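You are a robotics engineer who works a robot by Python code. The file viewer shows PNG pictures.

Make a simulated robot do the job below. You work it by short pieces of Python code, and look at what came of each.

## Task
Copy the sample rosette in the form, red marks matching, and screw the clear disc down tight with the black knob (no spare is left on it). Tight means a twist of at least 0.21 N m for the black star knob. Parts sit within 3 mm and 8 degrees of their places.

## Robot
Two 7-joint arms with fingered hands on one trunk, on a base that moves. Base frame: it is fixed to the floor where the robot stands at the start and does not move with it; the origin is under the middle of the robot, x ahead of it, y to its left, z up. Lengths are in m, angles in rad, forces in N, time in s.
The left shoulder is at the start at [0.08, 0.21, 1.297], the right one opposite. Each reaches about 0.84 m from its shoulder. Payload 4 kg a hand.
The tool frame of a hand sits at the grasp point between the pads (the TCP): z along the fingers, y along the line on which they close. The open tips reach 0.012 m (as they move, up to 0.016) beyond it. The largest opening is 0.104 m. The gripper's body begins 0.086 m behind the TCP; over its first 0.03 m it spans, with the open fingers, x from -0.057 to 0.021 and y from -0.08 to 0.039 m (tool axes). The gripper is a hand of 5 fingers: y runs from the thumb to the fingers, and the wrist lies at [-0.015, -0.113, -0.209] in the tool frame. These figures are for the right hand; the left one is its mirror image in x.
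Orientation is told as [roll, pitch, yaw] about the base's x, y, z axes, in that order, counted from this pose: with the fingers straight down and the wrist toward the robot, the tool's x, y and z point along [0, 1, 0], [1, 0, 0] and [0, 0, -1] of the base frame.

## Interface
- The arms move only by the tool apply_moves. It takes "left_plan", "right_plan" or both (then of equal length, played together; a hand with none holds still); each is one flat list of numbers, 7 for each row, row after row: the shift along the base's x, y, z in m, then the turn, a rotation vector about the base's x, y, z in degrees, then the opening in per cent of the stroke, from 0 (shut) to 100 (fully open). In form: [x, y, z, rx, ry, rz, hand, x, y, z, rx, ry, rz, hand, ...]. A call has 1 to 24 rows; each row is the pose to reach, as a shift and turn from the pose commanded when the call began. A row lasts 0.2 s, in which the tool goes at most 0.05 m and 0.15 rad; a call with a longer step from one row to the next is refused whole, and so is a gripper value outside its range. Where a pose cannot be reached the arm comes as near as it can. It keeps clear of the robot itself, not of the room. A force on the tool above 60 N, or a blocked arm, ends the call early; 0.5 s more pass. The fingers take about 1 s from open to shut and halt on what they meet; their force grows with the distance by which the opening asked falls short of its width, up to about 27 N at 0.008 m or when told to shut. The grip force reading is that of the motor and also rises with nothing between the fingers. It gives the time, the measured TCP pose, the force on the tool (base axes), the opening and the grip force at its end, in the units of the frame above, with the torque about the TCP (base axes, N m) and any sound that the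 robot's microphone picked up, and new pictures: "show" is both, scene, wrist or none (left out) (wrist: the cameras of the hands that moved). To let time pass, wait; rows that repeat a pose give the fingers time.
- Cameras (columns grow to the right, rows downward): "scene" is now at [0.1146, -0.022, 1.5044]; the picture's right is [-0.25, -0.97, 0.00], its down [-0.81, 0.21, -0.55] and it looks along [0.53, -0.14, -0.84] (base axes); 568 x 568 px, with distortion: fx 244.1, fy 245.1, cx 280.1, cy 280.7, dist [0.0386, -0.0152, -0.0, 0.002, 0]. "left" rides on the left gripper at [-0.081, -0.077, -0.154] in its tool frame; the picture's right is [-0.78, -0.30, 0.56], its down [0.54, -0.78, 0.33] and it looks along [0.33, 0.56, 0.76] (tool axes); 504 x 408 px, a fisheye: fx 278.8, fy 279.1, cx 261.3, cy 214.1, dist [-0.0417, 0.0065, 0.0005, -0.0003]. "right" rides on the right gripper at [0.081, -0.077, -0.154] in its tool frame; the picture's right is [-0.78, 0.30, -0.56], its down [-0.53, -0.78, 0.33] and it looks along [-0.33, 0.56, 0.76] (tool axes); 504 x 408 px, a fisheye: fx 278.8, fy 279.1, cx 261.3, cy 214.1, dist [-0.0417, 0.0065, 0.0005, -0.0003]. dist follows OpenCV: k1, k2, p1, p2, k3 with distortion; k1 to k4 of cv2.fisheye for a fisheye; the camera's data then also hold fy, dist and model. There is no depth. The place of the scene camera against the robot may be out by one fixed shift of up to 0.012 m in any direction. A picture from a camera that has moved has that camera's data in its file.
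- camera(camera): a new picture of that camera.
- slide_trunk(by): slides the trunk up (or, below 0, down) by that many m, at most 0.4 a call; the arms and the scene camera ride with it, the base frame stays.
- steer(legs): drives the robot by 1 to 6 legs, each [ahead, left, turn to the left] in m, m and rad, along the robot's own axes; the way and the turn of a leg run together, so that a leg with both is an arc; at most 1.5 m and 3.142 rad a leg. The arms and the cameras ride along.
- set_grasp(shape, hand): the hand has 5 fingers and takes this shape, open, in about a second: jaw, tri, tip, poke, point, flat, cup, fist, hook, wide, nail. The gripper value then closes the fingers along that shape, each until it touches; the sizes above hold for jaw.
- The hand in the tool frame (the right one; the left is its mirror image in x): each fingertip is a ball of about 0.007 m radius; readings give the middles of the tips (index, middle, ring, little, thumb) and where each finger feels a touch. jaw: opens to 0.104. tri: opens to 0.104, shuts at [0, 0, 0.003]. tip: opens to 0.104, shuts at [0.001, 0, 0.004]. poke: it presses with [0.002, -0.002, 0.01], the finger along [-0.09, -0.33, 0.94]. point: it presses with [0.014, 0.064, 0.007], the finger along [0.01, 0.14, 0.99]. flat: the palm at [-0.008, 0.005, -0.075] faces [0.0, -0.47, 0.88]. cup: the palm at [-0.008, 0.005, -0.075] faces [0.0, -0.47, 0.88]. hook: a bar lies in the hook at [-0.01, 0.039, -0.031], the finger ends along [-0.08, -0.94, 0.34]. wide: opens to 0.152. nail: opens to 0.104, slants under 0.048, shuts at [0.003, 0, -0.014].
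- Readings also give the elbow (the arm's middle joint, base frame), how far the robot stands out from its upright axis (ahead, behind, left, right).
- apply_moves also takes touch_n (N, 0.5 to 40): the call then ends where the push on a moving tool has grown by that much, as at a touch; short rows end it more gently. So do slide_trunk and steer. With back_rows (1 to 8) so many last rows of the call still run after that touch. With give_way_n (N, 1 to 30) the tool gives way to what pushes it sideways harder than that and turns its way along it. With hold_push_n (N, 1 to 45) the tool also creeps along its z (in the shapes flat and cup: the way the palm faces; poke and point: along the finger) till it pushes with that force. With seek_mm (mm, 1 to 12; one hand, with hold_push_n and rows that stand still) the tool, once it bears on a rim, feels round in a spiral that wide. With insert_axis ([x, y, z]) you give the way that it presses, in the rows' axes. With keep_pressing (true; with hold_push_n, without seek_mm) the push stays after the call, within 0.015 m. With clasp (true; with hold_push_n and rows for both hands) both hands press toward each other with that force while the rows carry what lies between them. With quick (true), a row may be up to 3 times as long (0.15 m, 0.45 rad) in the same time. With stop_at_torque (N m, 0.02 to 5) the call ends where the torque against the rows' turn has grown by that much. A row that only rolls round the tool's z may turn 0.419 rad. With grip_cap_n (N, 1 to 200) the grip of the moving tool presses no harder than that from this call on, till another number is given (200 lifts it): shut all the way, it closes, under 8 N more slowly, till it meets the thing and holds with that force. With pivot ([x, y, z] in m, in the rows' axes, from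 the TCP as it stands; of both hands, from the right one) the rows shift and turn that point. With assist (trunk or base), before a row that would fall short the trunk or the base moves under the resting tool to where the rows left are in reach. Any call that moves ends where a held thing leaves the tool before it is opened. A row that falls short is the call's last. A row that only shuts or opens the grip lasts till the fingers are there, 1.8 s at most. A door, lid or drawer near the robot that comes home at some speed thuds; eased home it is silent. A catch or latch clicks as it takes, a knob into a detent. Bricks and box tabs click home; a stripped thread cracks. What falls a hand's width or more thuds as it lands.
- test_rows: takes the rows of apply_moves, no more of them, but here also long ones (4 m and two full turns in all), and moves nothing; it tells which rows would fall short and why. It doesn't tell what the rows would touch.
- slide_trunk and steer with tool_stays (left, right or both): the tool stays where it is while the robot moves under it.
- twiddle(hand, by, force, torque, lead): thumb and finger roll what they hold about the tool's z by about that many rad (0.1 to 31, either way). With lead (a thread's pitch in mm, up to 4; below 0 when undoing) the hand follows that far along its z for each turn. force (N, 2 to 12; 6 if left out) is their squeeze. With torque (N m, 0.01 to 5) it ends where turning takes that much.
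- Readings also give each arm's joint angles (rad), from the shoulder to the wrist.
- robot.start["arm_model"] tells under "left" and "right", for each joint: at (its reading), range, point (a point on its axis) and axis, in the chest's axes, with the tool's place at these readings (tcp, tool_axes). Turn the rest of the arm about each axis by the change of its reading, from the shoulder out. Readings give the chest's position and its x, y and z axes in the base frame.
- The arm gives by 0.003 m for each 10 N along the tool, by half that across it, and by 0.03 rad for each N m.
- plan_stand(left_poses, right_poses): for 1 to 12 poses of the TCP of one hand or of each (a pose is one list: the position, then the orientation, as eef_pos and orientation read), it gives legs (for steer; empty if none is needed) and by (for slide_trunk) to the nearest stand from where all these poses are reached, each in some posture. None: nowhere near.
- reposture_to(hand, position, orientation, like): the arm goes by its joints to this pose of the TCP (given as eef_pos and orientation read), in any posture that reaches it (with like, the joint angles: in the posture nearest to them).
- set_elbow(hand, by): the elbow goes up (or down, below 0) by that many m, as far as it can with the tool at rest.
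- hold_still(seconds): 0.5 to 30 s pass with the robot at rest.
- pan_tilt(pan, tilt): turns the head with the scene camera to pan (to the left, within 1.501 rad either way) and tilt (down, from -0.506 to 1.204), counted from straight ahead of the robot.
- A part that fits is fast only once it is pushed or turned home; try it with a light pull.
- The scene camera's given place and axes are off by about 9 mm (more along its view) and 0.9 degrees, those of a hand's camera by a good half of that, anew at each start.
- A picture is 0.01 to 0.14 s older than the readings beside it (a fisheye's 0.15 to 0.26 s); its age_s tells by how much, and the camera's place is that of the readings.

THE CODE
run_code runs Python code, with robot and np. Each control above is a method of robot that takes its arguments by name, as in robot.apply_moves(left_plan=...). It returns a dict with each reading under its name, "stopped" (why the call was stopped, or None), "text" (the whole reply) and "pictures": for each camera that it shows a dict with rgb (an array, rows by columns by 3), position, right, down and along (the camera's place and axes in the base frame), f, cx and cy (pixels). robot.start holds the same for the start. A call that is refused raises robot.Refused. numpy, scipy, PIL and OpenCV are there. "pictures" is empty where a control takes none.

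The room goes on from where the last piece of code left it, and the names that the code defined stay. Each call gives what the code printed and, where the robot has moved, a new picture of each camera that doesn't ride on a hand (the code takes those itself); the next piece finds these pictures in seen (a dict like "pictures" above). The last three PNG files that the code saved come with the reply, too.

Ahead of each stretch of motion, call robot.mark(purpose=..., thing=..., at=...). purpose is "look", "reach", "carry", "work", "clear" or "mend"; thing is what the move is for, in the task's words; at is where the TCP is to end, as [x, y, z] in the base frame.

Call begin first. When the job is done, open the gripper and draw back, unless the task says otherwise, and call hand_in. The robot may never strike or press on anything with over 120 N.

Request:
begin()

```text
The code runs in /workdir/runs/start0.
t: 0.0
left_eef_pos: [0.5738, 0.0518, 1.1299]
left_orientation: [0.001, 0.001, 0.0]
left_contact_force: [0.1, -0.8, 0.4]
left_ft_torque: [-0.01, 0.01, 0.02]
left_grip_width: 0.1036
left_finger_force: 0.1
left_shape: jaw
left_fingertips: [[-0.0056, 0.0587, 0.0035], [0.011, 0.0591, 0.0044], [0.0285, 0.0601, 0.0002], [0.0433, 0.057, -0.0194], [0.0002, -0.0594, 0.0025]]
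left_joint angles: [-0.309, 0.913, -0.079, 1.529, -0.166, -1.829, 0.283]
left_elbow: [0.2929, 0.1427, 1.0963]
right_eef_pos: [0.3413, -0.2593, 1.0501]
right_orientation: [0.001, 0.0, -0.001]
right_contact_force: [-0.6, -0.3, 0.5]
right_ft_torque: [0.01, 0.02, 0.01]
right_grip_width: 0.1035
right_finger_force: 0.1
right_shape: jaw
right_fingertips: [[0.0063, 0.0585, 0.0029], [-0.0105, 0.0599, 0.0039], [-0.0288, 0.059, 0.0007], [-0.0425, 0.0574, -0.0196], [-0.0003, -0.0584, 0.0026]]
right_joint angles: [0.131, 0.122, 0.295, 2.464, 0.241, -1.972, -0.269]
right_elbow: [0.0992, -0.2075, 0.9973]
trunk travel left (down, up): [-0.672, 0.168]
robot x, y, heading: [-0.0008, -0.0001, 0.002]
stands out: [0.649, 0.27, 0.29, 0.322]
chest position: [0.003, -0.0002, 1.2968]
chest axes: [[1.0, 0.0, -0.0022], [0.0, 1.0, 0.0005], [0.0022, -0.0005, 1.0]]
head pan, tilt: [-0.257, 0.99]
at 0 s; pictures: scene
```

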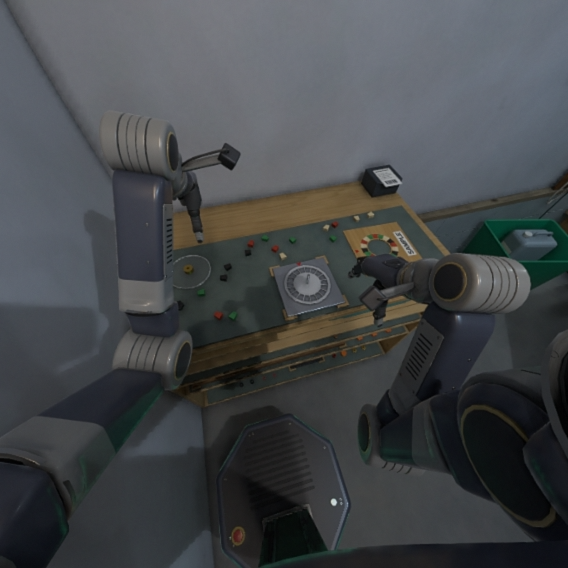

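```python
import numpy as np, cv2
from PIL import Image
print(robot.start.keys())
print({k:(v if k!='rgb' else v.shape) for k,v in robot.start['pictures']['scene'].items()})
print(robot.start['arm_model'])
def save(p,name,scale=1,crop=None):
    im=p['rgb'] if isinstance(p,dict) else p
    if crop: im=im[crop[1]:crop[3],crop[0]:crop[2]]
    im=cv2.resize(im,None,fx=scale,fy=scale,interpolation=cv2.INTER_CUBIC)
    Image.fromarray(im).save(name)
s=robot.camera(camera='scene'); l=robot.camera(camera='left'); r=robot.camera(camera='right')
print(s.keys()); print(l['text'])
S0=s['pictures']['scene'];L0=l['pictures']['left'];R0=r['pictures']['right']
save(S0,'s.png',4,(150,150,450,350));save(L0,'l.png',2);save(R0,'r.png',2)
```

```text
dict_keys(['stopped', 'text', 't', 'left_eef_pos', 'left_orientation', 'left_contact_force', 'left_ft_torque', 'left_grip_width', 'left_finger_force', 'left_shape', 'left_fingertips', 'left_joint angles', 'left_elbow', 'right_eef_pos', 'right_orientation', 'right_contact_force', 'right_ft_torque', 'right_grip_width', 'right_finger_force', 'right_shape', 'right_fingertips', 'right_joint angles', 'right_elbow', 'trunk travel left (down, up)', 'robot x, y, heading', 'stands out', 'chest position', 'chest axes', 'head pan, tilt', 'pictures', 'arm_model'])
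{'position': array([ 0.1146, -0.022 ,  1.5044]), 'right': array([-2.535e-01, -9.673e-01,  1.000e-04]), 'down': array([-0.8093,  0.212 , -0.5478]), 'along': array([ 0.5299, -0.1389, -0.8366]), 'f': 244.1, 'cx': 280.1, 'cy': 280.7, 'fy': 245.1, 'dist': array([ 0.0386, -0.0152, -0.    ,  0.002 ,  0.    ]), 'model': 'radial', 'age_s': 0.041, 'rgb': (568, 568, 3)}
{'left': {'at': [-0.3084, 0.91333, -0.07871, 1.52943, -0.1665, -1.82858, 0.28257], 'range': [[-1.8675, 1.8675], [-1.15192, 2.16421], [-2.56563, 2.56563], [0.03491, 2.56563], [-2.86234, 2.86234], [-2.00713, 2.00713], [-3.00197, 3.00197]], 'point': [[0.0769, 0.2107, 0.0702], [0.0771, 0.2107, 0.0002], [0.1451, 0.189, -0.0547], [0.2927, 0.1437, -0.1984], [0.3342, 0.1224, -0.1122], [0.4537, 0.0675, 0.0438], [0.496, 0.0675, -0.012]], 'axis': [[-0.0022, 0.0005, 1.0], [-0.3036, -0.9528, -0.0002], [-0.7556, 0.2406, 0.6093], [-0.3483, -0.9353, -0.0626], [-0.5855, 0.2692, -0.7646], [-0.2222, -0.9604, -0.1681], [-0.6046, 0.0005, 0.7966]], 'slides': [False, False, False, False, False, False, False], 'tcp': [0.5679, 0.0524, -0.165], 'tool_axes': [[0.0, 1.0, -0.0005], [1.0, 0.0, 0.0035], [0.0035, -0.0005, -1.0]]}, 'right': {'at': [0.13125, 0.1227, 0.29496, 2.46423, 0.24016, -1.9724, -0.26965], 'range': [[-1.8675, 1.8675], [-1.15192, 2.16421], [-2.56563, 2.56563], [0.03491, 2.56563], [-2.86234, 2.86234], [-2.00713, 2.00713], [-3.00197, 3.00197]], 'point': [[0.0769, -0.2093, 0.0704], [0.0771, -0.2093, 0.0004], [0.0882, -0.2108, -0.0889], [0.0961, -0.206, -0.2997], [0.1256, -0.223, -0.2077], [0.2214, -0.2731, -0.0347], [0.2637, -0.2732, -0.0905]], 'axis': [[0.0022, -0.0005, -1.0], [-0.1308, -0.9914, 0.0002], [0.1235, -0.0165, -0.9922], [-0.4111, -0.9109, -0.036], [0.4698, -0.2456, 0.8479], [-0.2136, -0.9636, -0.1607], [0.6048, -0.0012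, -0.7964]], 'slides': [False, False, False, False, False, False, False], 'tcp': [0.3357, -0.2583, -0.2435], 'tool_axes': [[0.0015, 1.0, -0.0004], [1.0, -0.0015, 0.0038], [0.0038, -0.0004, -1.0]]}}
dict_keys(['stopped', 'text', 'taken', 'pictures'])
taken
at 0 s; pictures: s.png, l.png, r.png
```

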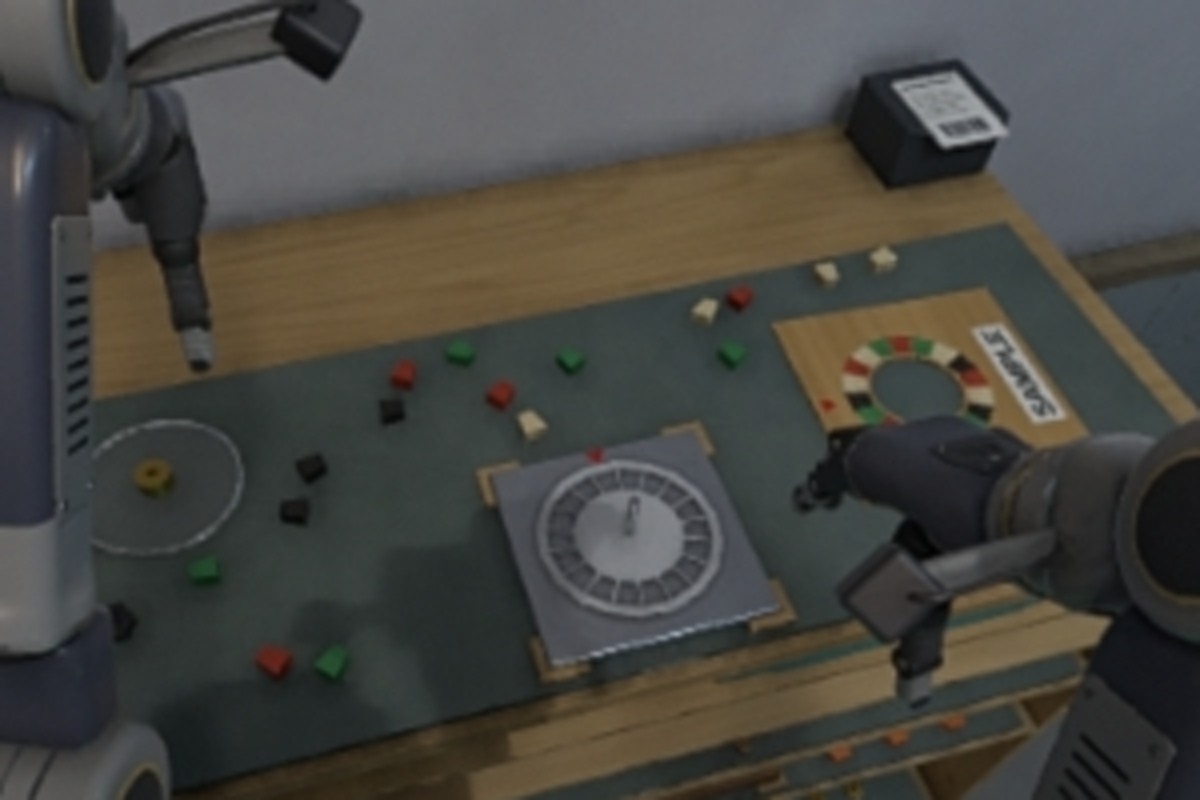

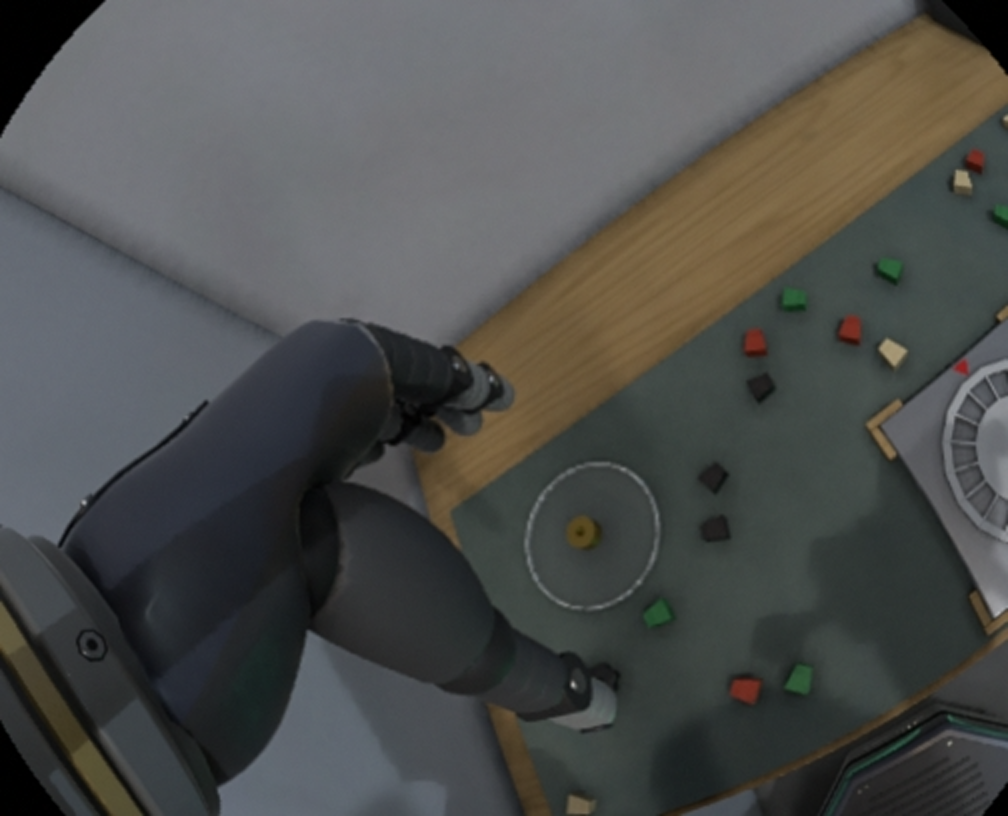

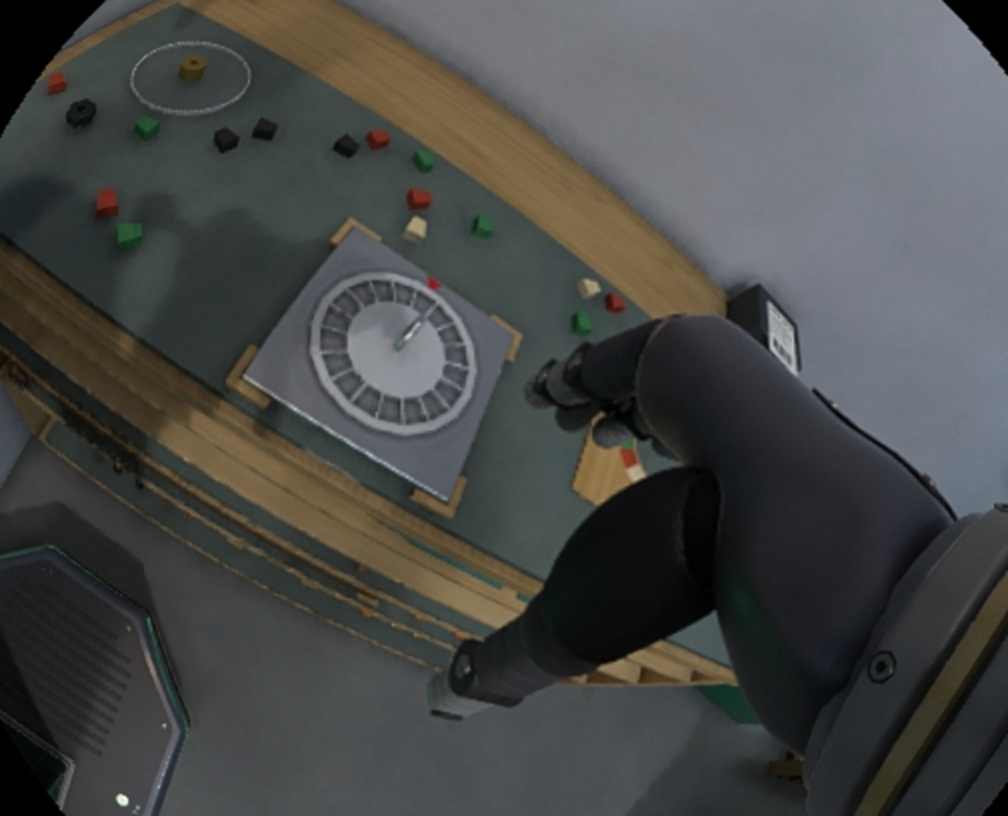

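```python
def grab(cam,n=1):
    ps=[robot.camera(camera=cam)['pictures'][cam] for _ in range(n)]
    p=dict(ps[-1]); p['rgb']=np.mean([q['rgb'].astype(float) for q in ps],0).round().astype(np.uint8); return p
def K(p): return np.array([[p['f'],0,p['cx']],[0,p['fy'],p['cy']],[0,0,1.]])
def Rc(p):
    R=np.array([p['right'],p['down'],p['along']]).T
    u,_,vt=np.linalg.svd(R); return u@vt
def ray(p,uv):
    uv=np.array(uv,float).reshape(-1,1,2)
    if p['model']=='radial': n=cv2.undistortPoints(uv,K(p),np.array(p['dist'],float))
    else: n=cv2.fisheye.undistortPoints(uv,K(p),np.array(p['dist'],float)[:4])
    d=np.c_[n.reshape(-1,2),np.ones(len(n))]@Rc(p).T
    return d/np.linalg.norm(d,axis=1)[:,None]
def proj(p,X):
    X=np.array(X,float).reshape(-1,3); c=(X-p['position'])@Rc(p)
    if p['model']=='radial':
        x=c[:,0]/c[:,2];y=c[:,1]/c[:,2];k1,k2,p1,p2,k3=p['dist'];r2=x*x+y*y
        f=1+k1*r2+k2*r2**2+k3*r2**3
        xd=x*f+2*p1*x*y+p2*(r2+2*x*x);yd=y*f+p1*(r2+2*y*y)+2*p2*x*y
    else:
        r=np.hypot(c[:,0],c[:,1])+1e-12;th=np.arctan2(r,c[:,2]);k=p['dist']
        td=th*(1+k[0]*th**2+k[1]*th**4+k[2]*th**6+k[3]*th**8)
        xd=c[:,0]/r*td;yd=c[:,1]/r*td
    return np.c_[p['f']*xd+p['cx'],p['fy']*yd+p['cy']]
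def onz(p,uv,z):
    d=ray(p,uv);t=(z-p['position'][2])/d[:,2];return p['position']+d*t[:,None]
def tri(obs):
    A=np.zeros((3,3));b=np.zeros(3)
    for p,uv in obs:
        d=ray(p,uv)[0];M=np.eye(3)-np.outer(d,d);A+=M;b+=M@p['position']
    X=np.linalg.solve(A,b)
    return X,[np.round(proj(p,X)[0]-uv,1) for p,uv in obs]
def ortho(p,z,x0,x1,y0,y1,res=0.0005):
    # picture: up=+x, left=+y
    xs=np.arange(x1,x0,-res);ys=np.arange(y1,y0,-res)
    X,Y=np.meshgrid(xs,ys,indexing='ij')
    uv=proj(p,np.c_[X.ravel(),Y.ravel(),np.full(X.size,z)]).reshape(len(xs),len(ys),2).astype(np.float32)
    return cv2.remap(p['rgb'],uv[...,0],uv[...,1],cv2.INTER_CUBIC)
S0=grab('scene',8);L0=grab('left',8);R0=grab('right',8)
print(L0['model'],L0['position'],R0['position'])
def sc(u,v): return (150+(u+.5)/4-.5,150+(v+.5)/4-.5)
def h(u,v): return ((u+.5)/2-.5,(v+.5)/2-.5)
pts={'mark':[(596,456),(962,368),(434,284)],'red1':[(403,374),(755,343),(378,138)],'cream':[(532,424),(892,352),(415,229)],'gr':[(332,663),(799,680),(129,235)],'discknob':[(153,474),(581,532),(193,64)],'gr2':[(570,360),(889,269),(483,226)]}
for k,(a,b,c) in pts.items():
    print(k,tri([(S0,sc(*a)),(L0,h(*b)),(R0,h(*c))]), tri([(L0,h(*b)),(R0,h(*c))]))
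save(S0,'s.png',8,(330,200,450,300));save(R0,'r.png',6,(110,90,280,270))
```

```text
fisheye [ 0.4945 -0.0298  1.283 ] [ 0.2638 -0.1777  1.2057]
mark (array([ 0.60933008, -0.21533043,  0.83005699]), [array([-0.9, -3.6]), array([-0.6,  6.8]), array([2. , 4.1])]) (array([ 0.61157396, -0.21317891,  0.83987542]), [array([-1.4,  4. ]), array([ 4. , -0.2])])
red1 (array([ 0.74511411, -0.07137138,  0.82726337]), [array([-0.4, -2.9]), array([-0.2,  6.5]), array([2. , 2.2])]) (array([ 0.74737587, -0.07165641,  0.833183  ]), [array([-1.4,  4.1]), array([ 3.7, -0. ])])
cream (array([ 0.65948662, -0.17061492,  0.82707361]), [array([-1. , -3.3]), array([-0.3,  7.3]), array([2.7, 3.3])]) (array([ 0.66181684, -0.16915638,  0.83512527]), [array([-1.6,  4.7]), array([ 4.4, -0.2])])
gr (array([0.47375085, 0.03517521, 0.81870237]), [array([ 0.2, -3.2]), array([-2.7,  3.5]), array([-0.6,  4.8])]) (array([0.47539921, 0.03016205, 0.83321777]), [array([-1.2,  2.1]), array([2.1, 0.2])])
discknob (array([0.6825543 , 0.15761947, 0.82827971]), [array([-0.2, -2.4]), array([-1.3,  4.1]), array([0.8, 2.5])]) (array([0.68146523, 0.1533525 , 0.83711055]), [array([-1.5,  2.8]), array([2.5, 0.3])])
gr2 (array([ 0.72537554, -0.22485133,  0.82725281]), [array([-1. , -3.4]), array([0.6, 7. ]), array([2.5, 2.7])]) (array([ 0.72908452, -0.22340018,  0.83338065]), [array([-1.2,  4.3]), array([ 4. , -0.3])])
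at 0 s; pictures: s.png, r.png
```

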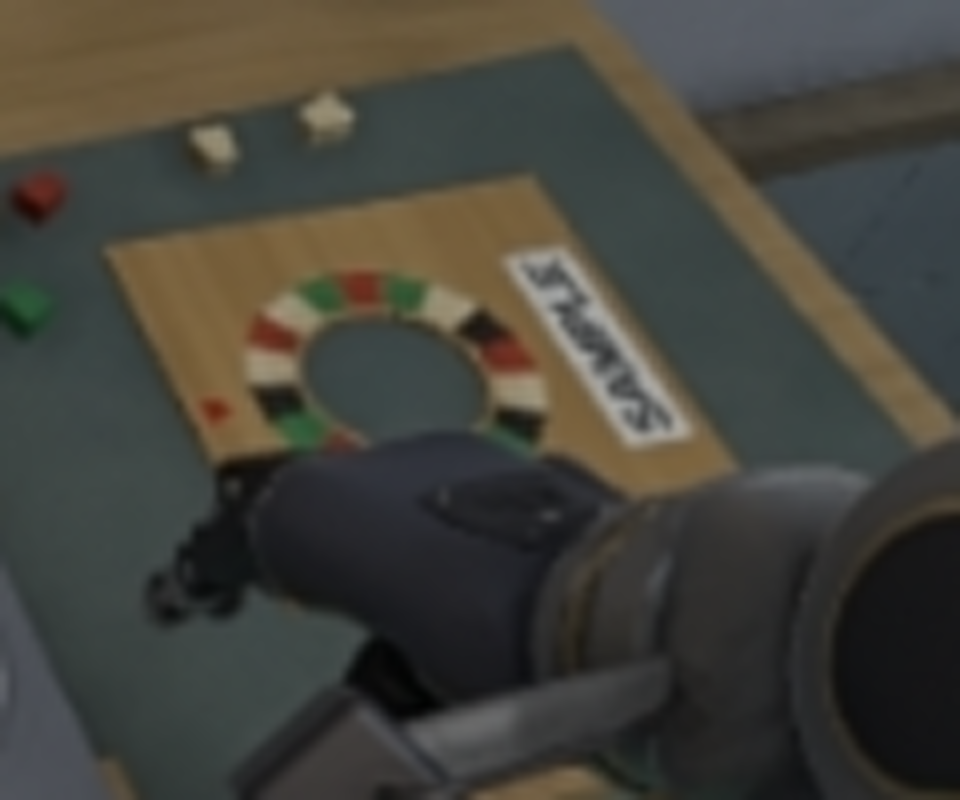

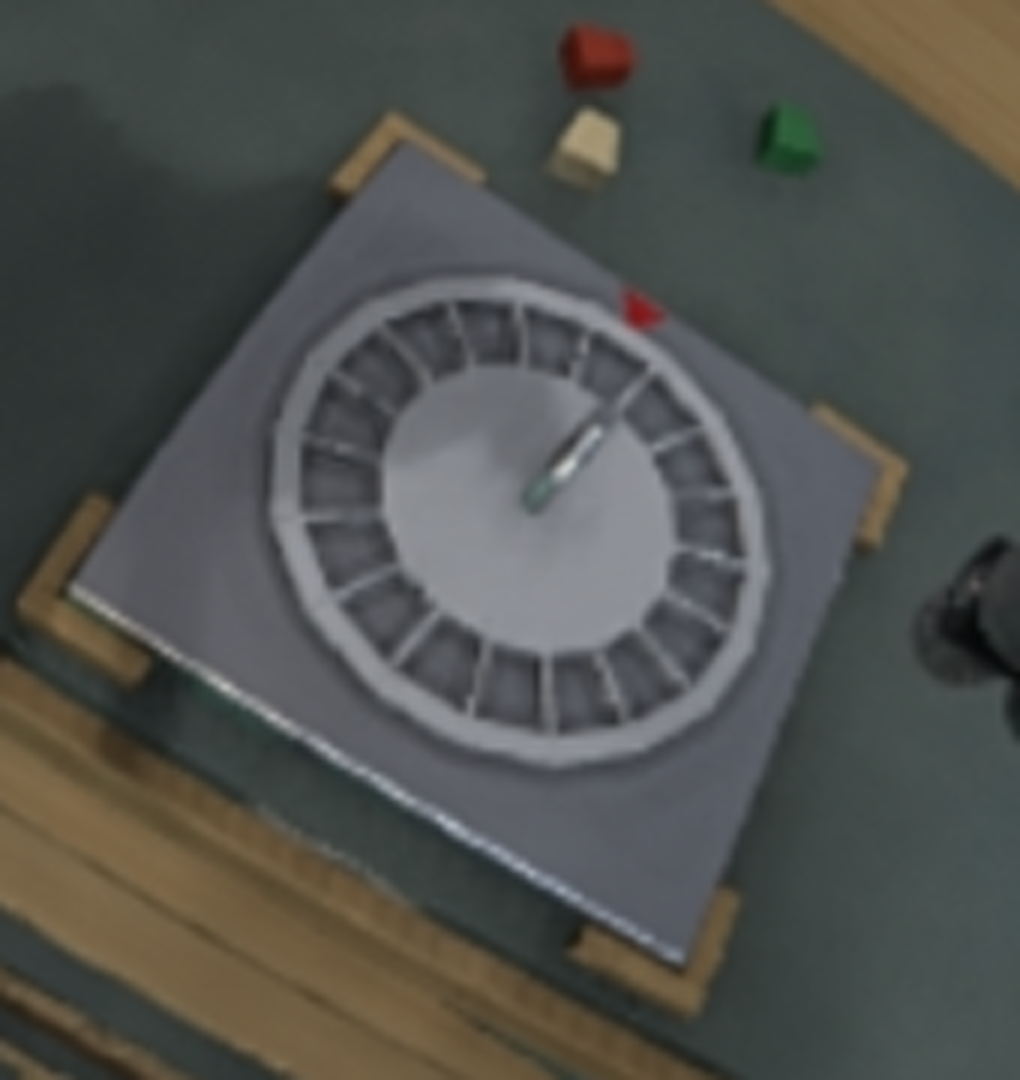

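```python
save(ortho(S0,0.83,0.35,0.85,-0.75,0.35,0.001),'s.png',1.3)
save(ortho(L0,0.83,0.35,0.85,-0.55,0.35,0.001),'l.png',1.5)
save(ortho(R0,0.83,0.35,0.85,-0.55,0.35,0.001),'r.png',1.5)
```

```text
at 0 s; pictures: s.png, l.png, r.png
```

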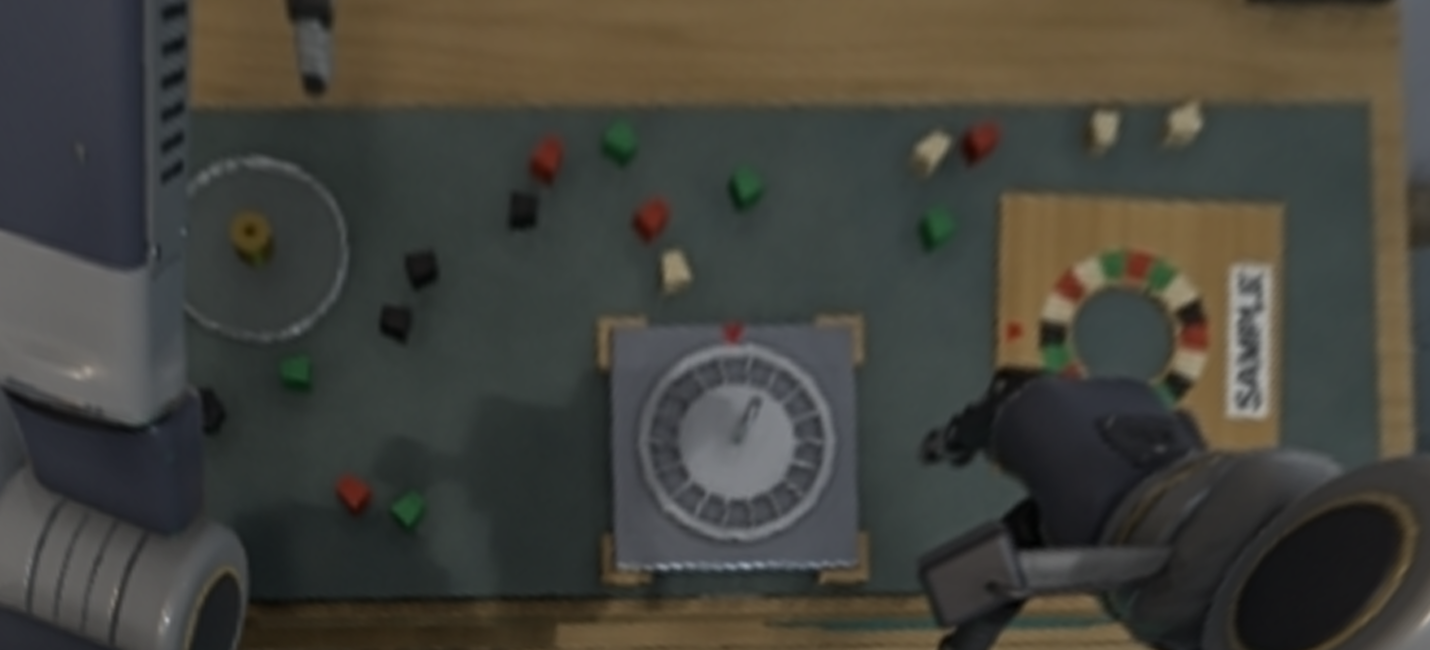

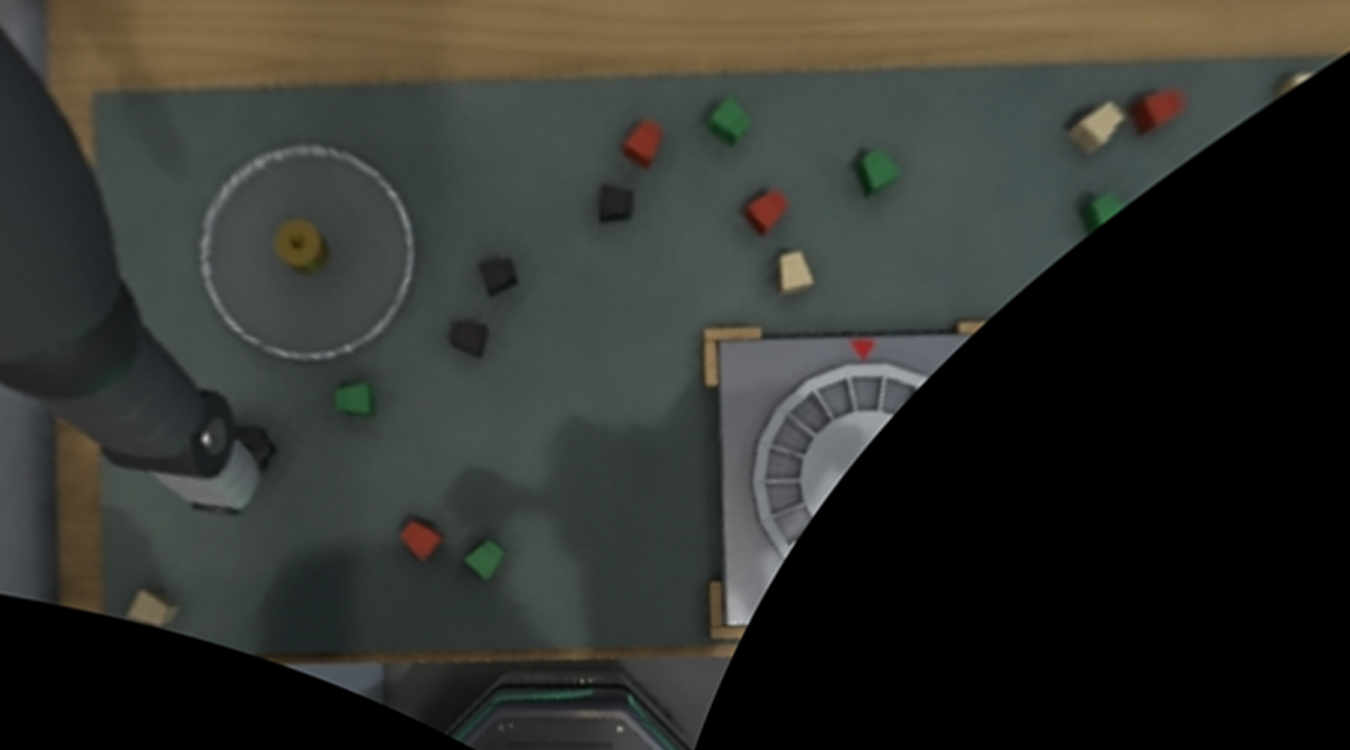

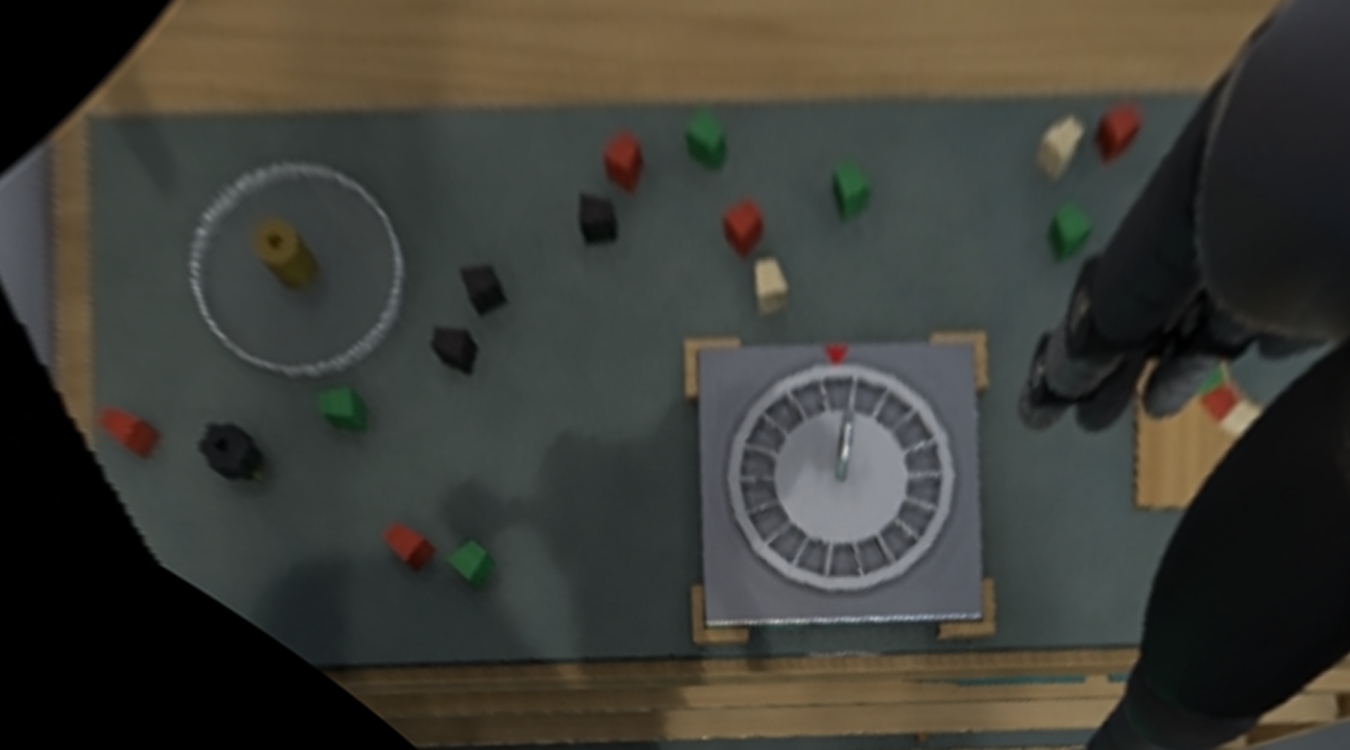

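```python
from scipy.spatial.transform import Rotation as Rot
from scipy.optimize import least_squares
AM=robot.start['arm_model']
def rotax(a,t):
    a=np.array(a,float);a/=np.linalg.norm(a);Kx=np.array([[0,-a[2],a[1]],[a[2],0,-a[0]],[-a[1],a[0],0]])
    return np.eye(3)+np.sin(t)*Kx+(1-np.cos(t))*Kx@Kx
def fk(hand,q):
    m=AM[hand];R=np.eye(3);t=np.zeros(3);P=[];A=[]
    for i in range(7):
        p=np.array(m['point'][i]);a=np.array(m['axis'][i])
        P.append(R@p+t);A.append(R@a)
        Ri=rotax(a,q[i]-m['at'][i]);t=t+R@(p-Ri@p);R=R@Ri
    return R@np.array(m['tcp'])+t,R@np.array(m['tool_axes']).T,np.array(P),np.array(A)
R00=np.array([[0,1,0],[1,0,0],[0,0,-1.]]).T
def Rof(o): return Rot.from_euler('xyz',o).as_matrix()@R00
def Ryaw(deg): return Rof([0,0,np.radians(deg)])
def ik(hand,pos,R,q0,chest,margin=0.05,it=60):
    lo=np.array(AM[hand]['range'])[:,0]+margin;hi=np.array(AM[hand]['range'])[:,1]-margin
    q=np.clip(np.array(q0,float),lo,hi);pos=np.array(pos)-chest
    for k in range(it):
        p,Rr,P,A=fk(hand,q)
        e=np.r_[pos-p,0.3*Rot.from_matrix(R@Rr.T).as_rotvec()]
        if np.linalg.norm(e)<2e-4: break
        J=np.r_[np.cross(A,p-P).T,0.3*A.T]
        free=np.ones(7,bool)
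        for _ in range(3):
            Jf=J*free;dq=Jf.T@np.linalg.solve(Jf@Jf.T+1e-4*np.eye(6),e)
            bad=((q<=lo+1e-9)&(dq<0))|((q>=hi-1e-9)&(dq>0))
            if not bad.any(): break
            free&=~bad
        n=np.abs(dq).max()
        q=np.clip(q+dq*min(1,0.3/max(n,1e-9)),lo,hi)
    return q,np.linalg.norm(e)
def yawrange(hand,pos,chest,y0=None):
    if y0 is None:
        sh=np.array(AM[hand]['point'][1])+chest;y0=np.degrees(np.arctan2(pos[1]-sh[1],pos[0]-sh[0]));y0=10*round(y0/10)
    q,e=ik(hand,pos,Ryaw(y0),AM[hand]['at'],chest,it=150)
    if e>1e-3: return None
    out=[]
    for s in (-1,1):
        qq=q;y=y0
        while abs(y-y0)<200:
            q2,e=ik(hand,pos,Ryaw(y+10*s),qq,chest,it=30)
            if e>1e-3: break
            qq=q2;y+=10*s
        out.append(y)
    return out
import time;t0=time.time()
for ch in ([0.003,0,1.297],[0.003,0,1.17],[0.06,-0.15,1.297],[0.06,-0.15,1.2],[0.06,-0.15,1.1]):
    ch=np.array(ch);print(ch)
    for hand,ps in (('right',[(0.52,-0.215),(0.46,-0.215),(0.58,-0.215),(0.76,-0.57),(0.75,-0.38),(0.72,-0.2),(0.75,-0.07)]),('left',[(0.52,-0.215),(0.46,-0.215),(0.58,-0.215),(0.75,-0.12),(0.68,0.15),(0.56,0.26),(0.44,0.25),(0.47,0.05)])):
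        print(' ',hand,[(p,yawrange(hand,np.r_[p,0.84],ch)) for p in ps])
print(time.time()-t0)
for z in (0,0.2,0.3): print(z,onz(S0,[(283,414),(205,405),(385,353)],z))
```

```text
[0.003 0.    1.297]
  right [((0.52, -0.215), [-160, 140]), ((0.46, -0.215), [-190, 190]), ((0.58, -0.215), [-110, 90]), ((0.76, -0.57), None), ((0.75, -0.38), None), ((0.72, -0.2), [-30, 20]), ((0.75, -0.07), None)]
  left [((0.52, -0.215), [-80, 10]), ((0.46, -0.215), [-110, 30]), ((0.58, -0.215), [-40, -30]), ((0.75, -0.12), None), ((0.68, 0.15), [-50, 50]), ((0.56, 0.26), [-100, 130]), ((0.44, 0.25), [-190, 200]), ((0.47, 0.05), [-200, 150])]
[0.003 0.    1.17 ]
  right [((0.52, -0.215), [-180, 190]), ((0.46, -0.215), [-200, 200]), ((0.58, -0.215), [-140, 120]), ((0.76, -0.57), None), ((0.75, -0.38), [-40, 0]), ((0.72, -0.2), [-60, 50]), ((0.75, -0.07), [-20, 30])]
  left [((0.52, -0.215), [-100, 30]), ((0.46, -0.215), [-130, 50]), ((0.58, -0.215), [-80, 10]), ((0.75, -0.12), None), ((0.68, 0.15), [-70, 70]), ((0.56, 0.26), [-130, 160]), ((0.44, 0.25), [-190, 210]), ((0.47, 0.05), [-220, 160])]
[ 0.06  -0.15   1.297]
  right [((0.52, -0.215), [-150, 200]), ((0.46, -0.215), [-170, 220]), ((0.58, -0.215), [-110, 130]), ((0.76, -0.57), [-30, -20]), ((0.75, -0.38), [-50, 30]), ((0.72, -0.2), [-40, 60]), ((0.75, -0.07), None)]
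  left [((0.52, -0.215), [-150, 90]), ((0.46, -0.215), [-210, 130]), ((0.58, -0.215), [-120, 70]), ((0.75, -0.12), [-40, 20]), ((0.68, 0.15), [-60, 90]), ((0.56, 0.26), [-90, 160]), ((0.44, 0.25), [-170, 220]), ((0.47, 0.05), [-200, 200])]
[ 0.06 -0.15  1.2 ]
  right [((0.52, -0.215), [-170, 220]), ((0.46, -0.215), [-180, 220]), ((0.58, -0.215), [-150, 180]), ((0.76, -0.57), [-60, 10]), ((0.75, -0.38), [-70, 50]), ((0.72, -0.2), [-60, 70]), ((0.75, -0.07), [-10, 40])]
  left [((0.52, -0.215), [-180, 120]), ((0.46, -0.215), [-230, 140]), ((0.58, -0.215), [-130, 90]), ((0.75, -0.12), [-60, 40]), ((0.68, 0.15), [-80, 110]), ((0.56, 0.26), [-130, 190]), ((0.44, 0.25), [-170, 230]), ((0.47, 0.05), [-200, 200])]
[ 0.06 -0.15  1.1 ]
  right [((0.52, -0.215), [-170, 220]), ((0.46, -0.215), [-180, 220]), ((0.58, -0.215), [-150, 190]), ((0.76, -0.57), [-70, 20]), ((0.75, -0.38), [-80, 60]), ((0.72, -0.2), [-70, 80]), ((0.75, -0.07), [-20, 50])]
  left [((0.52, -0.215), [-190, 130]), ((0.46, -0.215), [-230, 150]), ((0.58, -0.215), [-150, 100]), ((0.75, -0.12), [-70, 50]), ((0.68, 0.15), [-90, 120]), ((0.56, 0.26), [-140, 190]), ((0.44, 0.25), [-170, 230]), ((0.47, 0.05), [-200, 200])]
9.981013059616089
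0 [[ 0.23592148 -0.06930233  0.        ]
 [ 0.38663998  0.33358079  0.        ]
 [ 0.39558649 -0.7584588   0.        ]]
0.2 [[ 0.21979259 -0.0630138   0.2       ]
 [ 0.35047407  0.28630868  0.2       ]
 [ 0.3582312  -0.66055149  0.2       ]]
0.3 [[ 0.21172815 -0.05986954  0.3       ]
 [ 0.33239111  0.26267263  0.3       ]
 [ 0.33955356 -0.61159784  0.3       ]]
at 0 s; pictures: none, as the robot has not moved
```

```python
im=ortho(S0,0.15,-0.3,0.6,-0.9,0.5,0.002)
for x in np.arange(-0.3,0.61,0.1): cv2.line(im,(0,int((0.6-x)/0.002)),(12,int((0.6-x)/0.002)),(255,255,0),1)
save(np.clip(im.astype(float)*1.6,0,255).astype(np.uint8),'s.png',1.8)
save(ortho(L0,0.835,0.42,0.80,-0.45,0.30,0.0005),'l.png',1)
print(robot.plan_stand(right_poses=[[0.75,-0.56,0.84,0,0,0],[0.52,-0.215,0.84,0,0,1.5],[0.52,-0.215,0.84,0,0,-1.5]],left_poses=[[0.56,0.26,0.84,0,0,0],[0.75,-0.1,0.84,0,0,0],[0.52,-0.215,0.84,0,0,1.0]])['text'])
```

```text
legs: [[0.075, -0.225, 0.0]]
by: -0.1
at 0 s; pictures: scene, s.png, l.png
```

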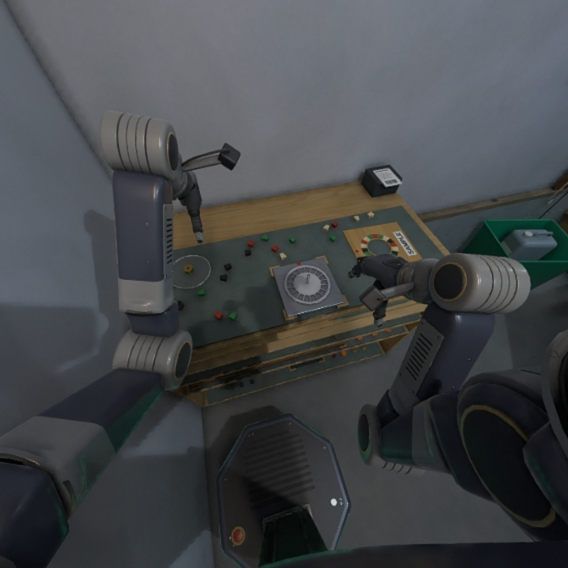

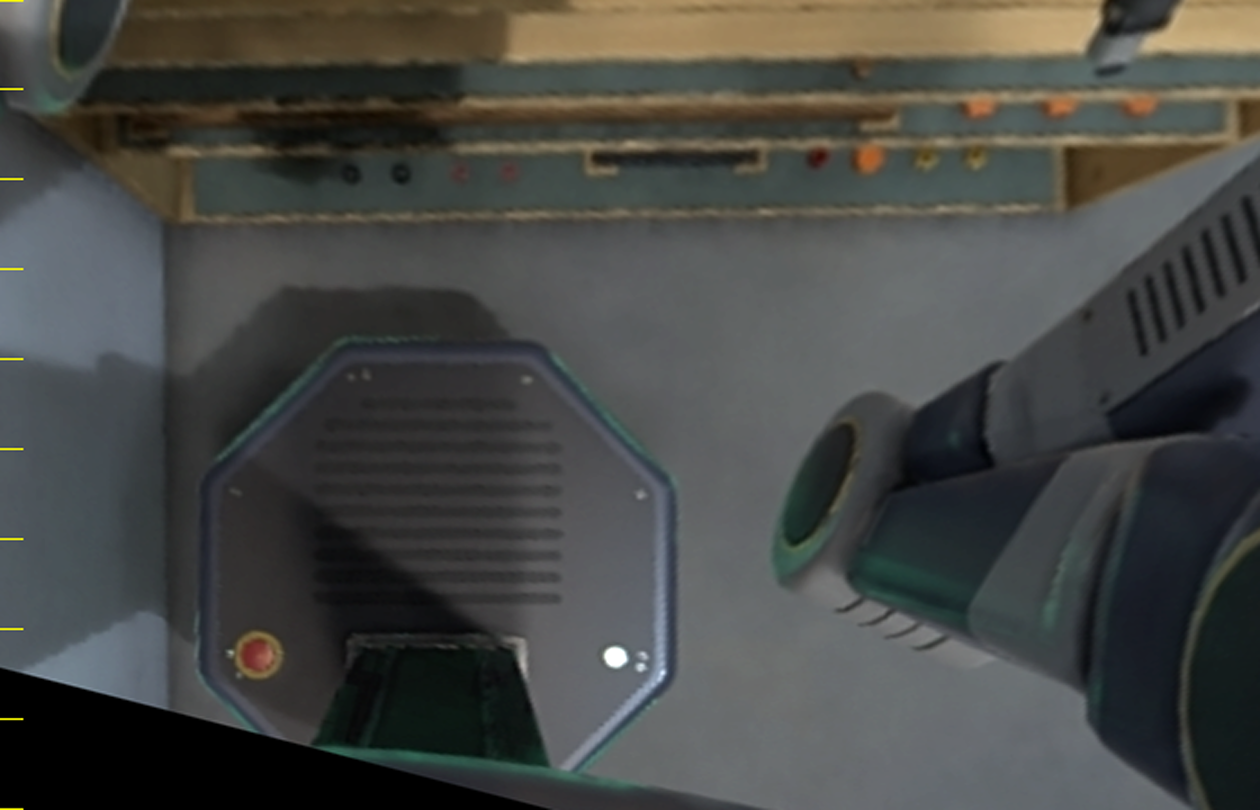

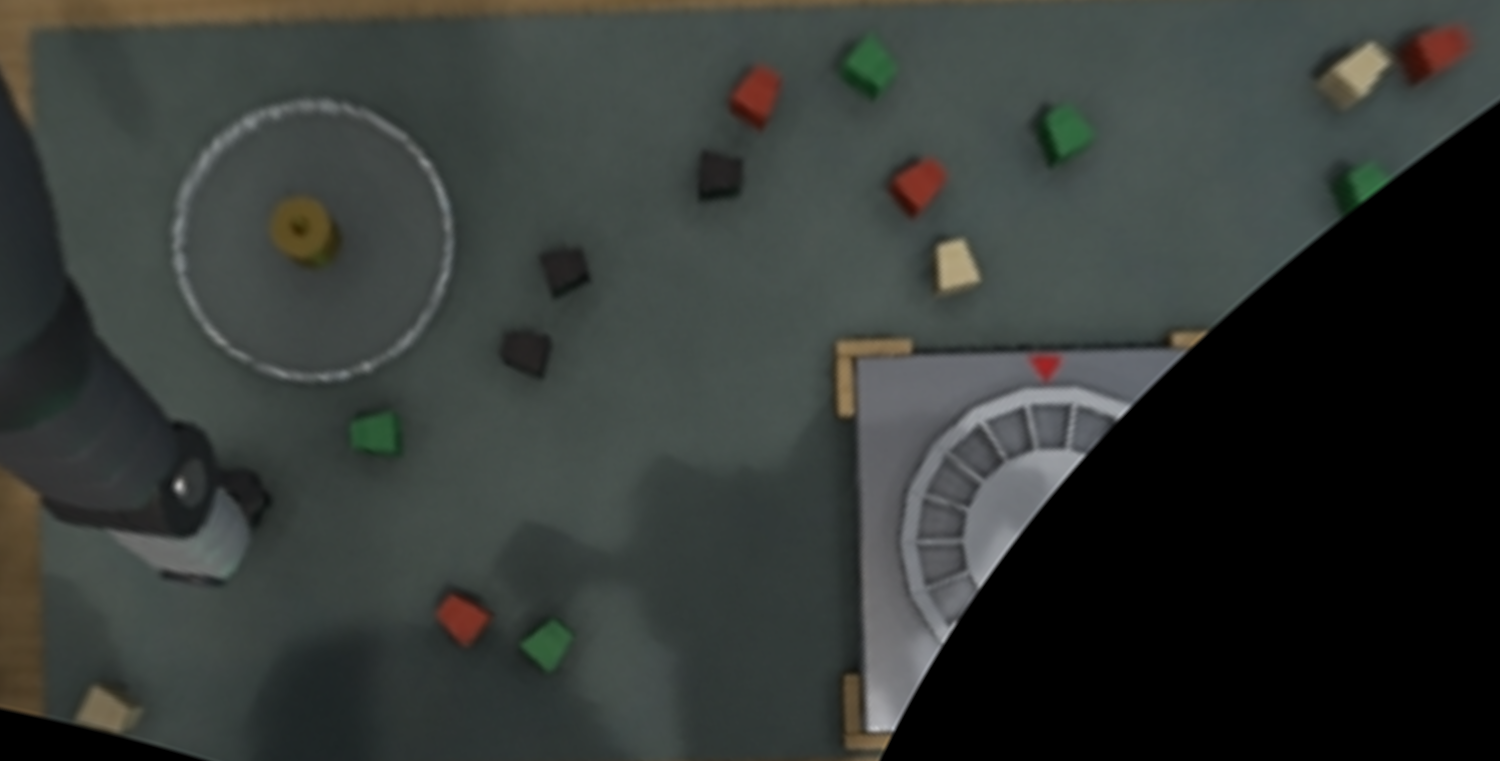

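```python
LOG=[]
ST=dict(robot.start)
def upd(r):
    global ST
    ST={k:v for k,v in r.items() if k!='pictures'}
    if r.get('stopped'): print('STOPPED:',r['stopped'])
    return r
def shot(cam,n=6,tag=''):
    p=grab(cam,n);p['cam']=cam;p['tag']=tag;p['st']=dict(ST);LOG.append(p);return p
for p,c in ((S0,'scene'),(L0,'left'),(R0,'right')):
    p['cam']=c;p['tag']='start';p['st']={k:v for k,v in robot.start.items() if k not in('pictures','arm_model')};LOG.append(p)
robot.mark(purpose='reach',thing='the loose rosette parts and the form',at=[0.41,-0.46,1.05])
r=upd(robot.steer(legs=[[0.07,-0.2,0.0]]));print(r['text'])
S1=shot('scene',8,'stand');L1=shot('left',8,'stand');R1=shot('right',8,'stand')
save(L1,'l.png',2);save(R1,'r.png',2)
```

```text
t: 2.3
left_eef_pos: [0.6434, -0.1496, 1.1288]
left_orientation: [0.003, 0.001, 0.0]
left_contact_force: [-0.1, -0.4, 0.2]
left_ft_torque: [-0.02, 0.01, -0.02]
left_grip_width: 0.1036
left_finger_force: 0.1
left_shape: jaw
left_fingertips: [[-0.0056, 0.0587, 0.0035], [0.011, 0.0591, 0.0044], [0.0285, 0.0601, 0.0002], [0.0433, 0.057, -0.0194], [0.0002, -0.0594, 0.0025]]
left_joint angles: [-0.309, 0.915, -0.079, 1.529, -0.168, -1.831, 0.283]
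left_elbow: [0.3679, -0.056, 1.1009]
right_eef_pos: [0.413, -0.4607, 1.0515]
right_orientation: [0.003, 0.001, -0.001]
right_contact_force: [-0.8, 0.1, -0.4]
right_ft_torque: [-0.01, 0.01, 0.04]
right_grip_width: 0.1035
right_finger_force: 0.1
right_shape: jaw
right_fingertips: [[0.0063, 0.0585, 0.0029], [-0.0105, 0.0599, 0.0039], [-0.0288, 0.059, 0.0007], [-0.0425, 0.0574, -0.0196], [-0.0003, -0.0584, 0.0026]]
right_joint angles: [0.133, 0.127, 0.297, 2.463, 0.241, -1.977, -0.271]
right_elbow: [0.1693, -0.4086, 0.9973]
trunk travel left (down, up): [-0.672, 0.168]
robot x, y, heading: [0.0719, -0.2008, 0.001]
stands out: [0.649, 0.27, 0.29, 0.323]
chest position: [0.074, -0.2011, 1.2969]
chest axes: [[1.0, 0.0, -0.0025], [0.0, 1.0, 0.0009], [0.0025, -0.0009, 1.0]]
head pan, tilt: [-0.257, 0.99]
at 2 s; pictures: scene, l.png, r.png
```

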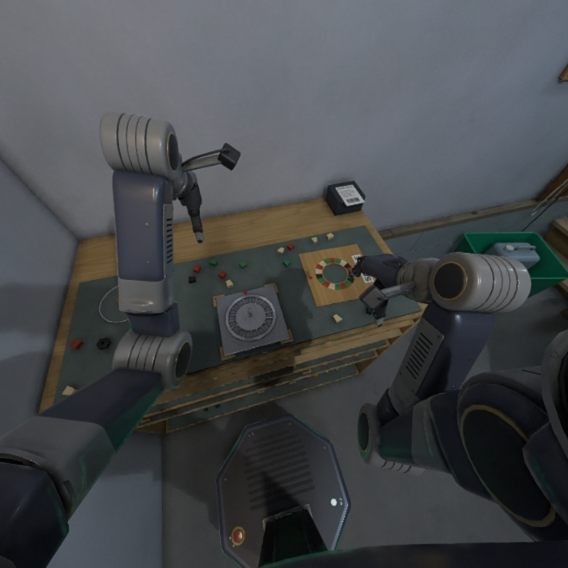

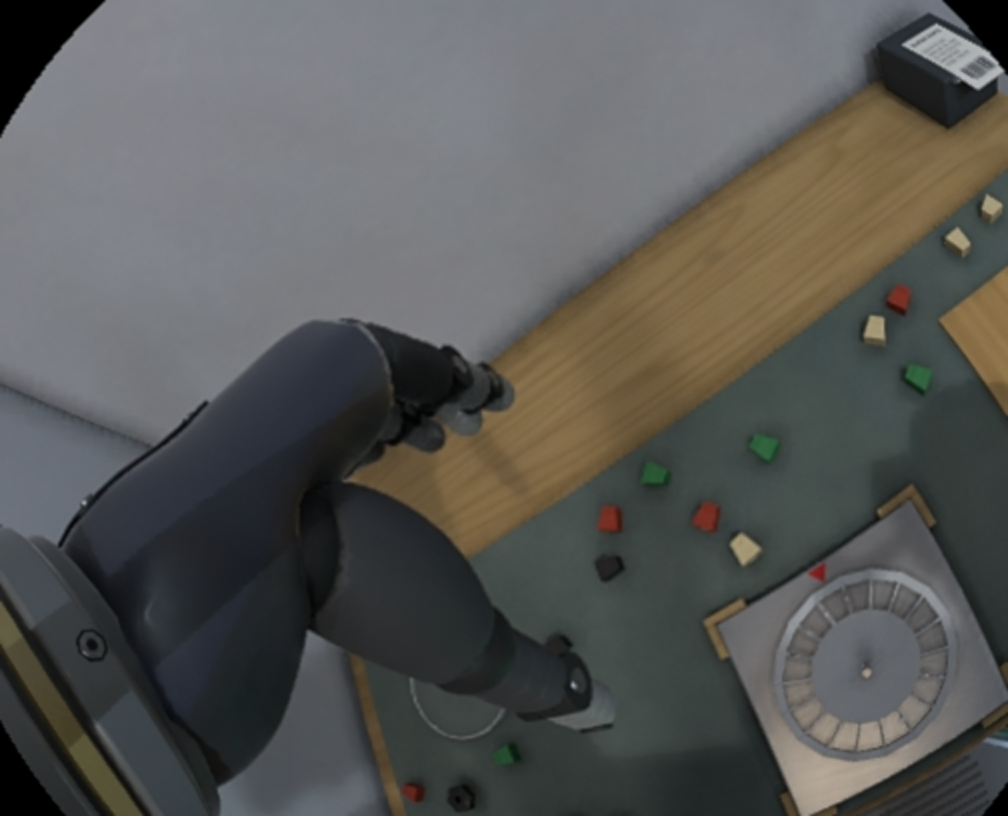

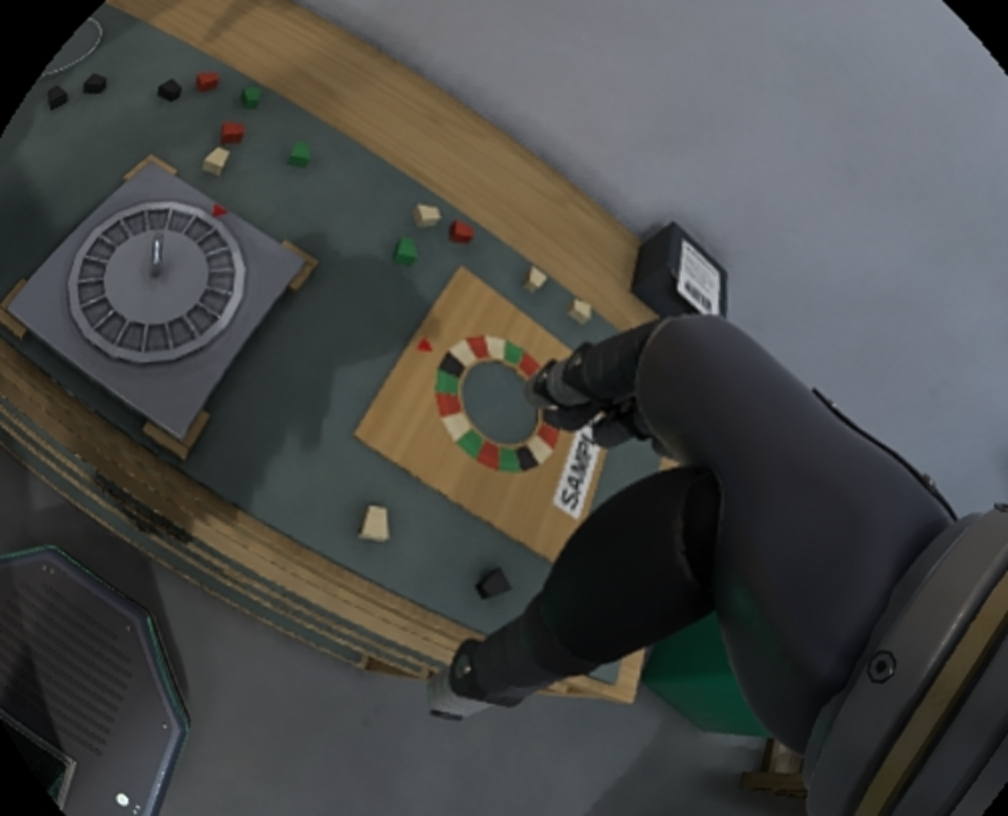

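```python
robot.mark(purpose='reach',thing='the loose rosette parts and the form',at=[0.413,-0.461,0.95])
r=upd(robot.slide_trunk(by=-0.1));print(r['text'])
S2=shot('scene',8,'low');L2=shot('left',8,'low');R2=shot('right',8,'low')
save(L2,'l.png',2);save(R2,'r.png',2)
save(np.hstack([ortho(R1,0.825,0.48,0.71,-0.65,-0.40,0.0005),ortho(S2,0.825,0.48,0.71,-0.65,-0.40,0.0005),ortho(S0,0.825,0.48,0.71,-0.65,-0.40,0.0005)]),'s.png',1)
```

```text
t: 4.0
left_eef_pos: [0.6428, -0.1498, 1.0301]
left_orientation: [0.003, 0.001, 0.0]
left_contact_force: [-0.4, 0.2, 0.4]
left_ft_torque: [0.04, -0.03, 0.02]
left_grip_width: 0.1036
left_finger_force: 0.1
left_shape: jaw
left_fingertips: [[-0.0056, 0.0587, 0.0035], [0.011, 0.0591, 0.0044], [0.0285, 0.0601, 0.0002], [0.0433, 0.057, -0.0194], [0.0002, -0.0594, 0.0025]]
left_joint angles: [-0.307, 0.915, -0.082, 1.529, -0.166, -1.831, 0.284]
left_elbow: [0.3638, -0.0548, 0.9986]
right_eef_pos: [0.4109, -0.4607, 0.9518]
right_orientation: [0.003, 0.0, -0.001]
right_contact_force: [-0.2, 0.2, 0.3]
right_ft_torque: [-0.01, -0.01, 0.02]
right_grip_width: 0.1035
right_finger_force: 0.1
right_shape: jaw
right_fingertips: [[0.0063, 0.0585, 0.0029], [-0.0105, 0.0599, 0.0039], [-0.0288, 0.059, 0.0007], [-0.0425, 0.0574, -0.0196], [-0.0003, -0.0584, 0.0026]]
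right_joint angles: [0.133, 0.129, 0.3, 2.463, 0.243, -1.979, -0.272]
right_elbow: [0.1702, -0.408, 0.8977]
trunk travel left (down, up): [-0.572, 0.268]
robot x, y, heading: [0.0718, -0.2007, 0.001]
stands out: [0.649, 0.27, 0.29, 0.323]
chest position: [0.0727, -0.2015, 1.1976]
chest axes: [[1.0, 0.0002, -0.0023], [-0.0002, 1.0, 0.0005], [0.0023, -0.0005, 1.0]]
head pan, tilt: [-0.257, 0.99]
at 4 s; pictures: scene, l.png, r.png, s.png
```

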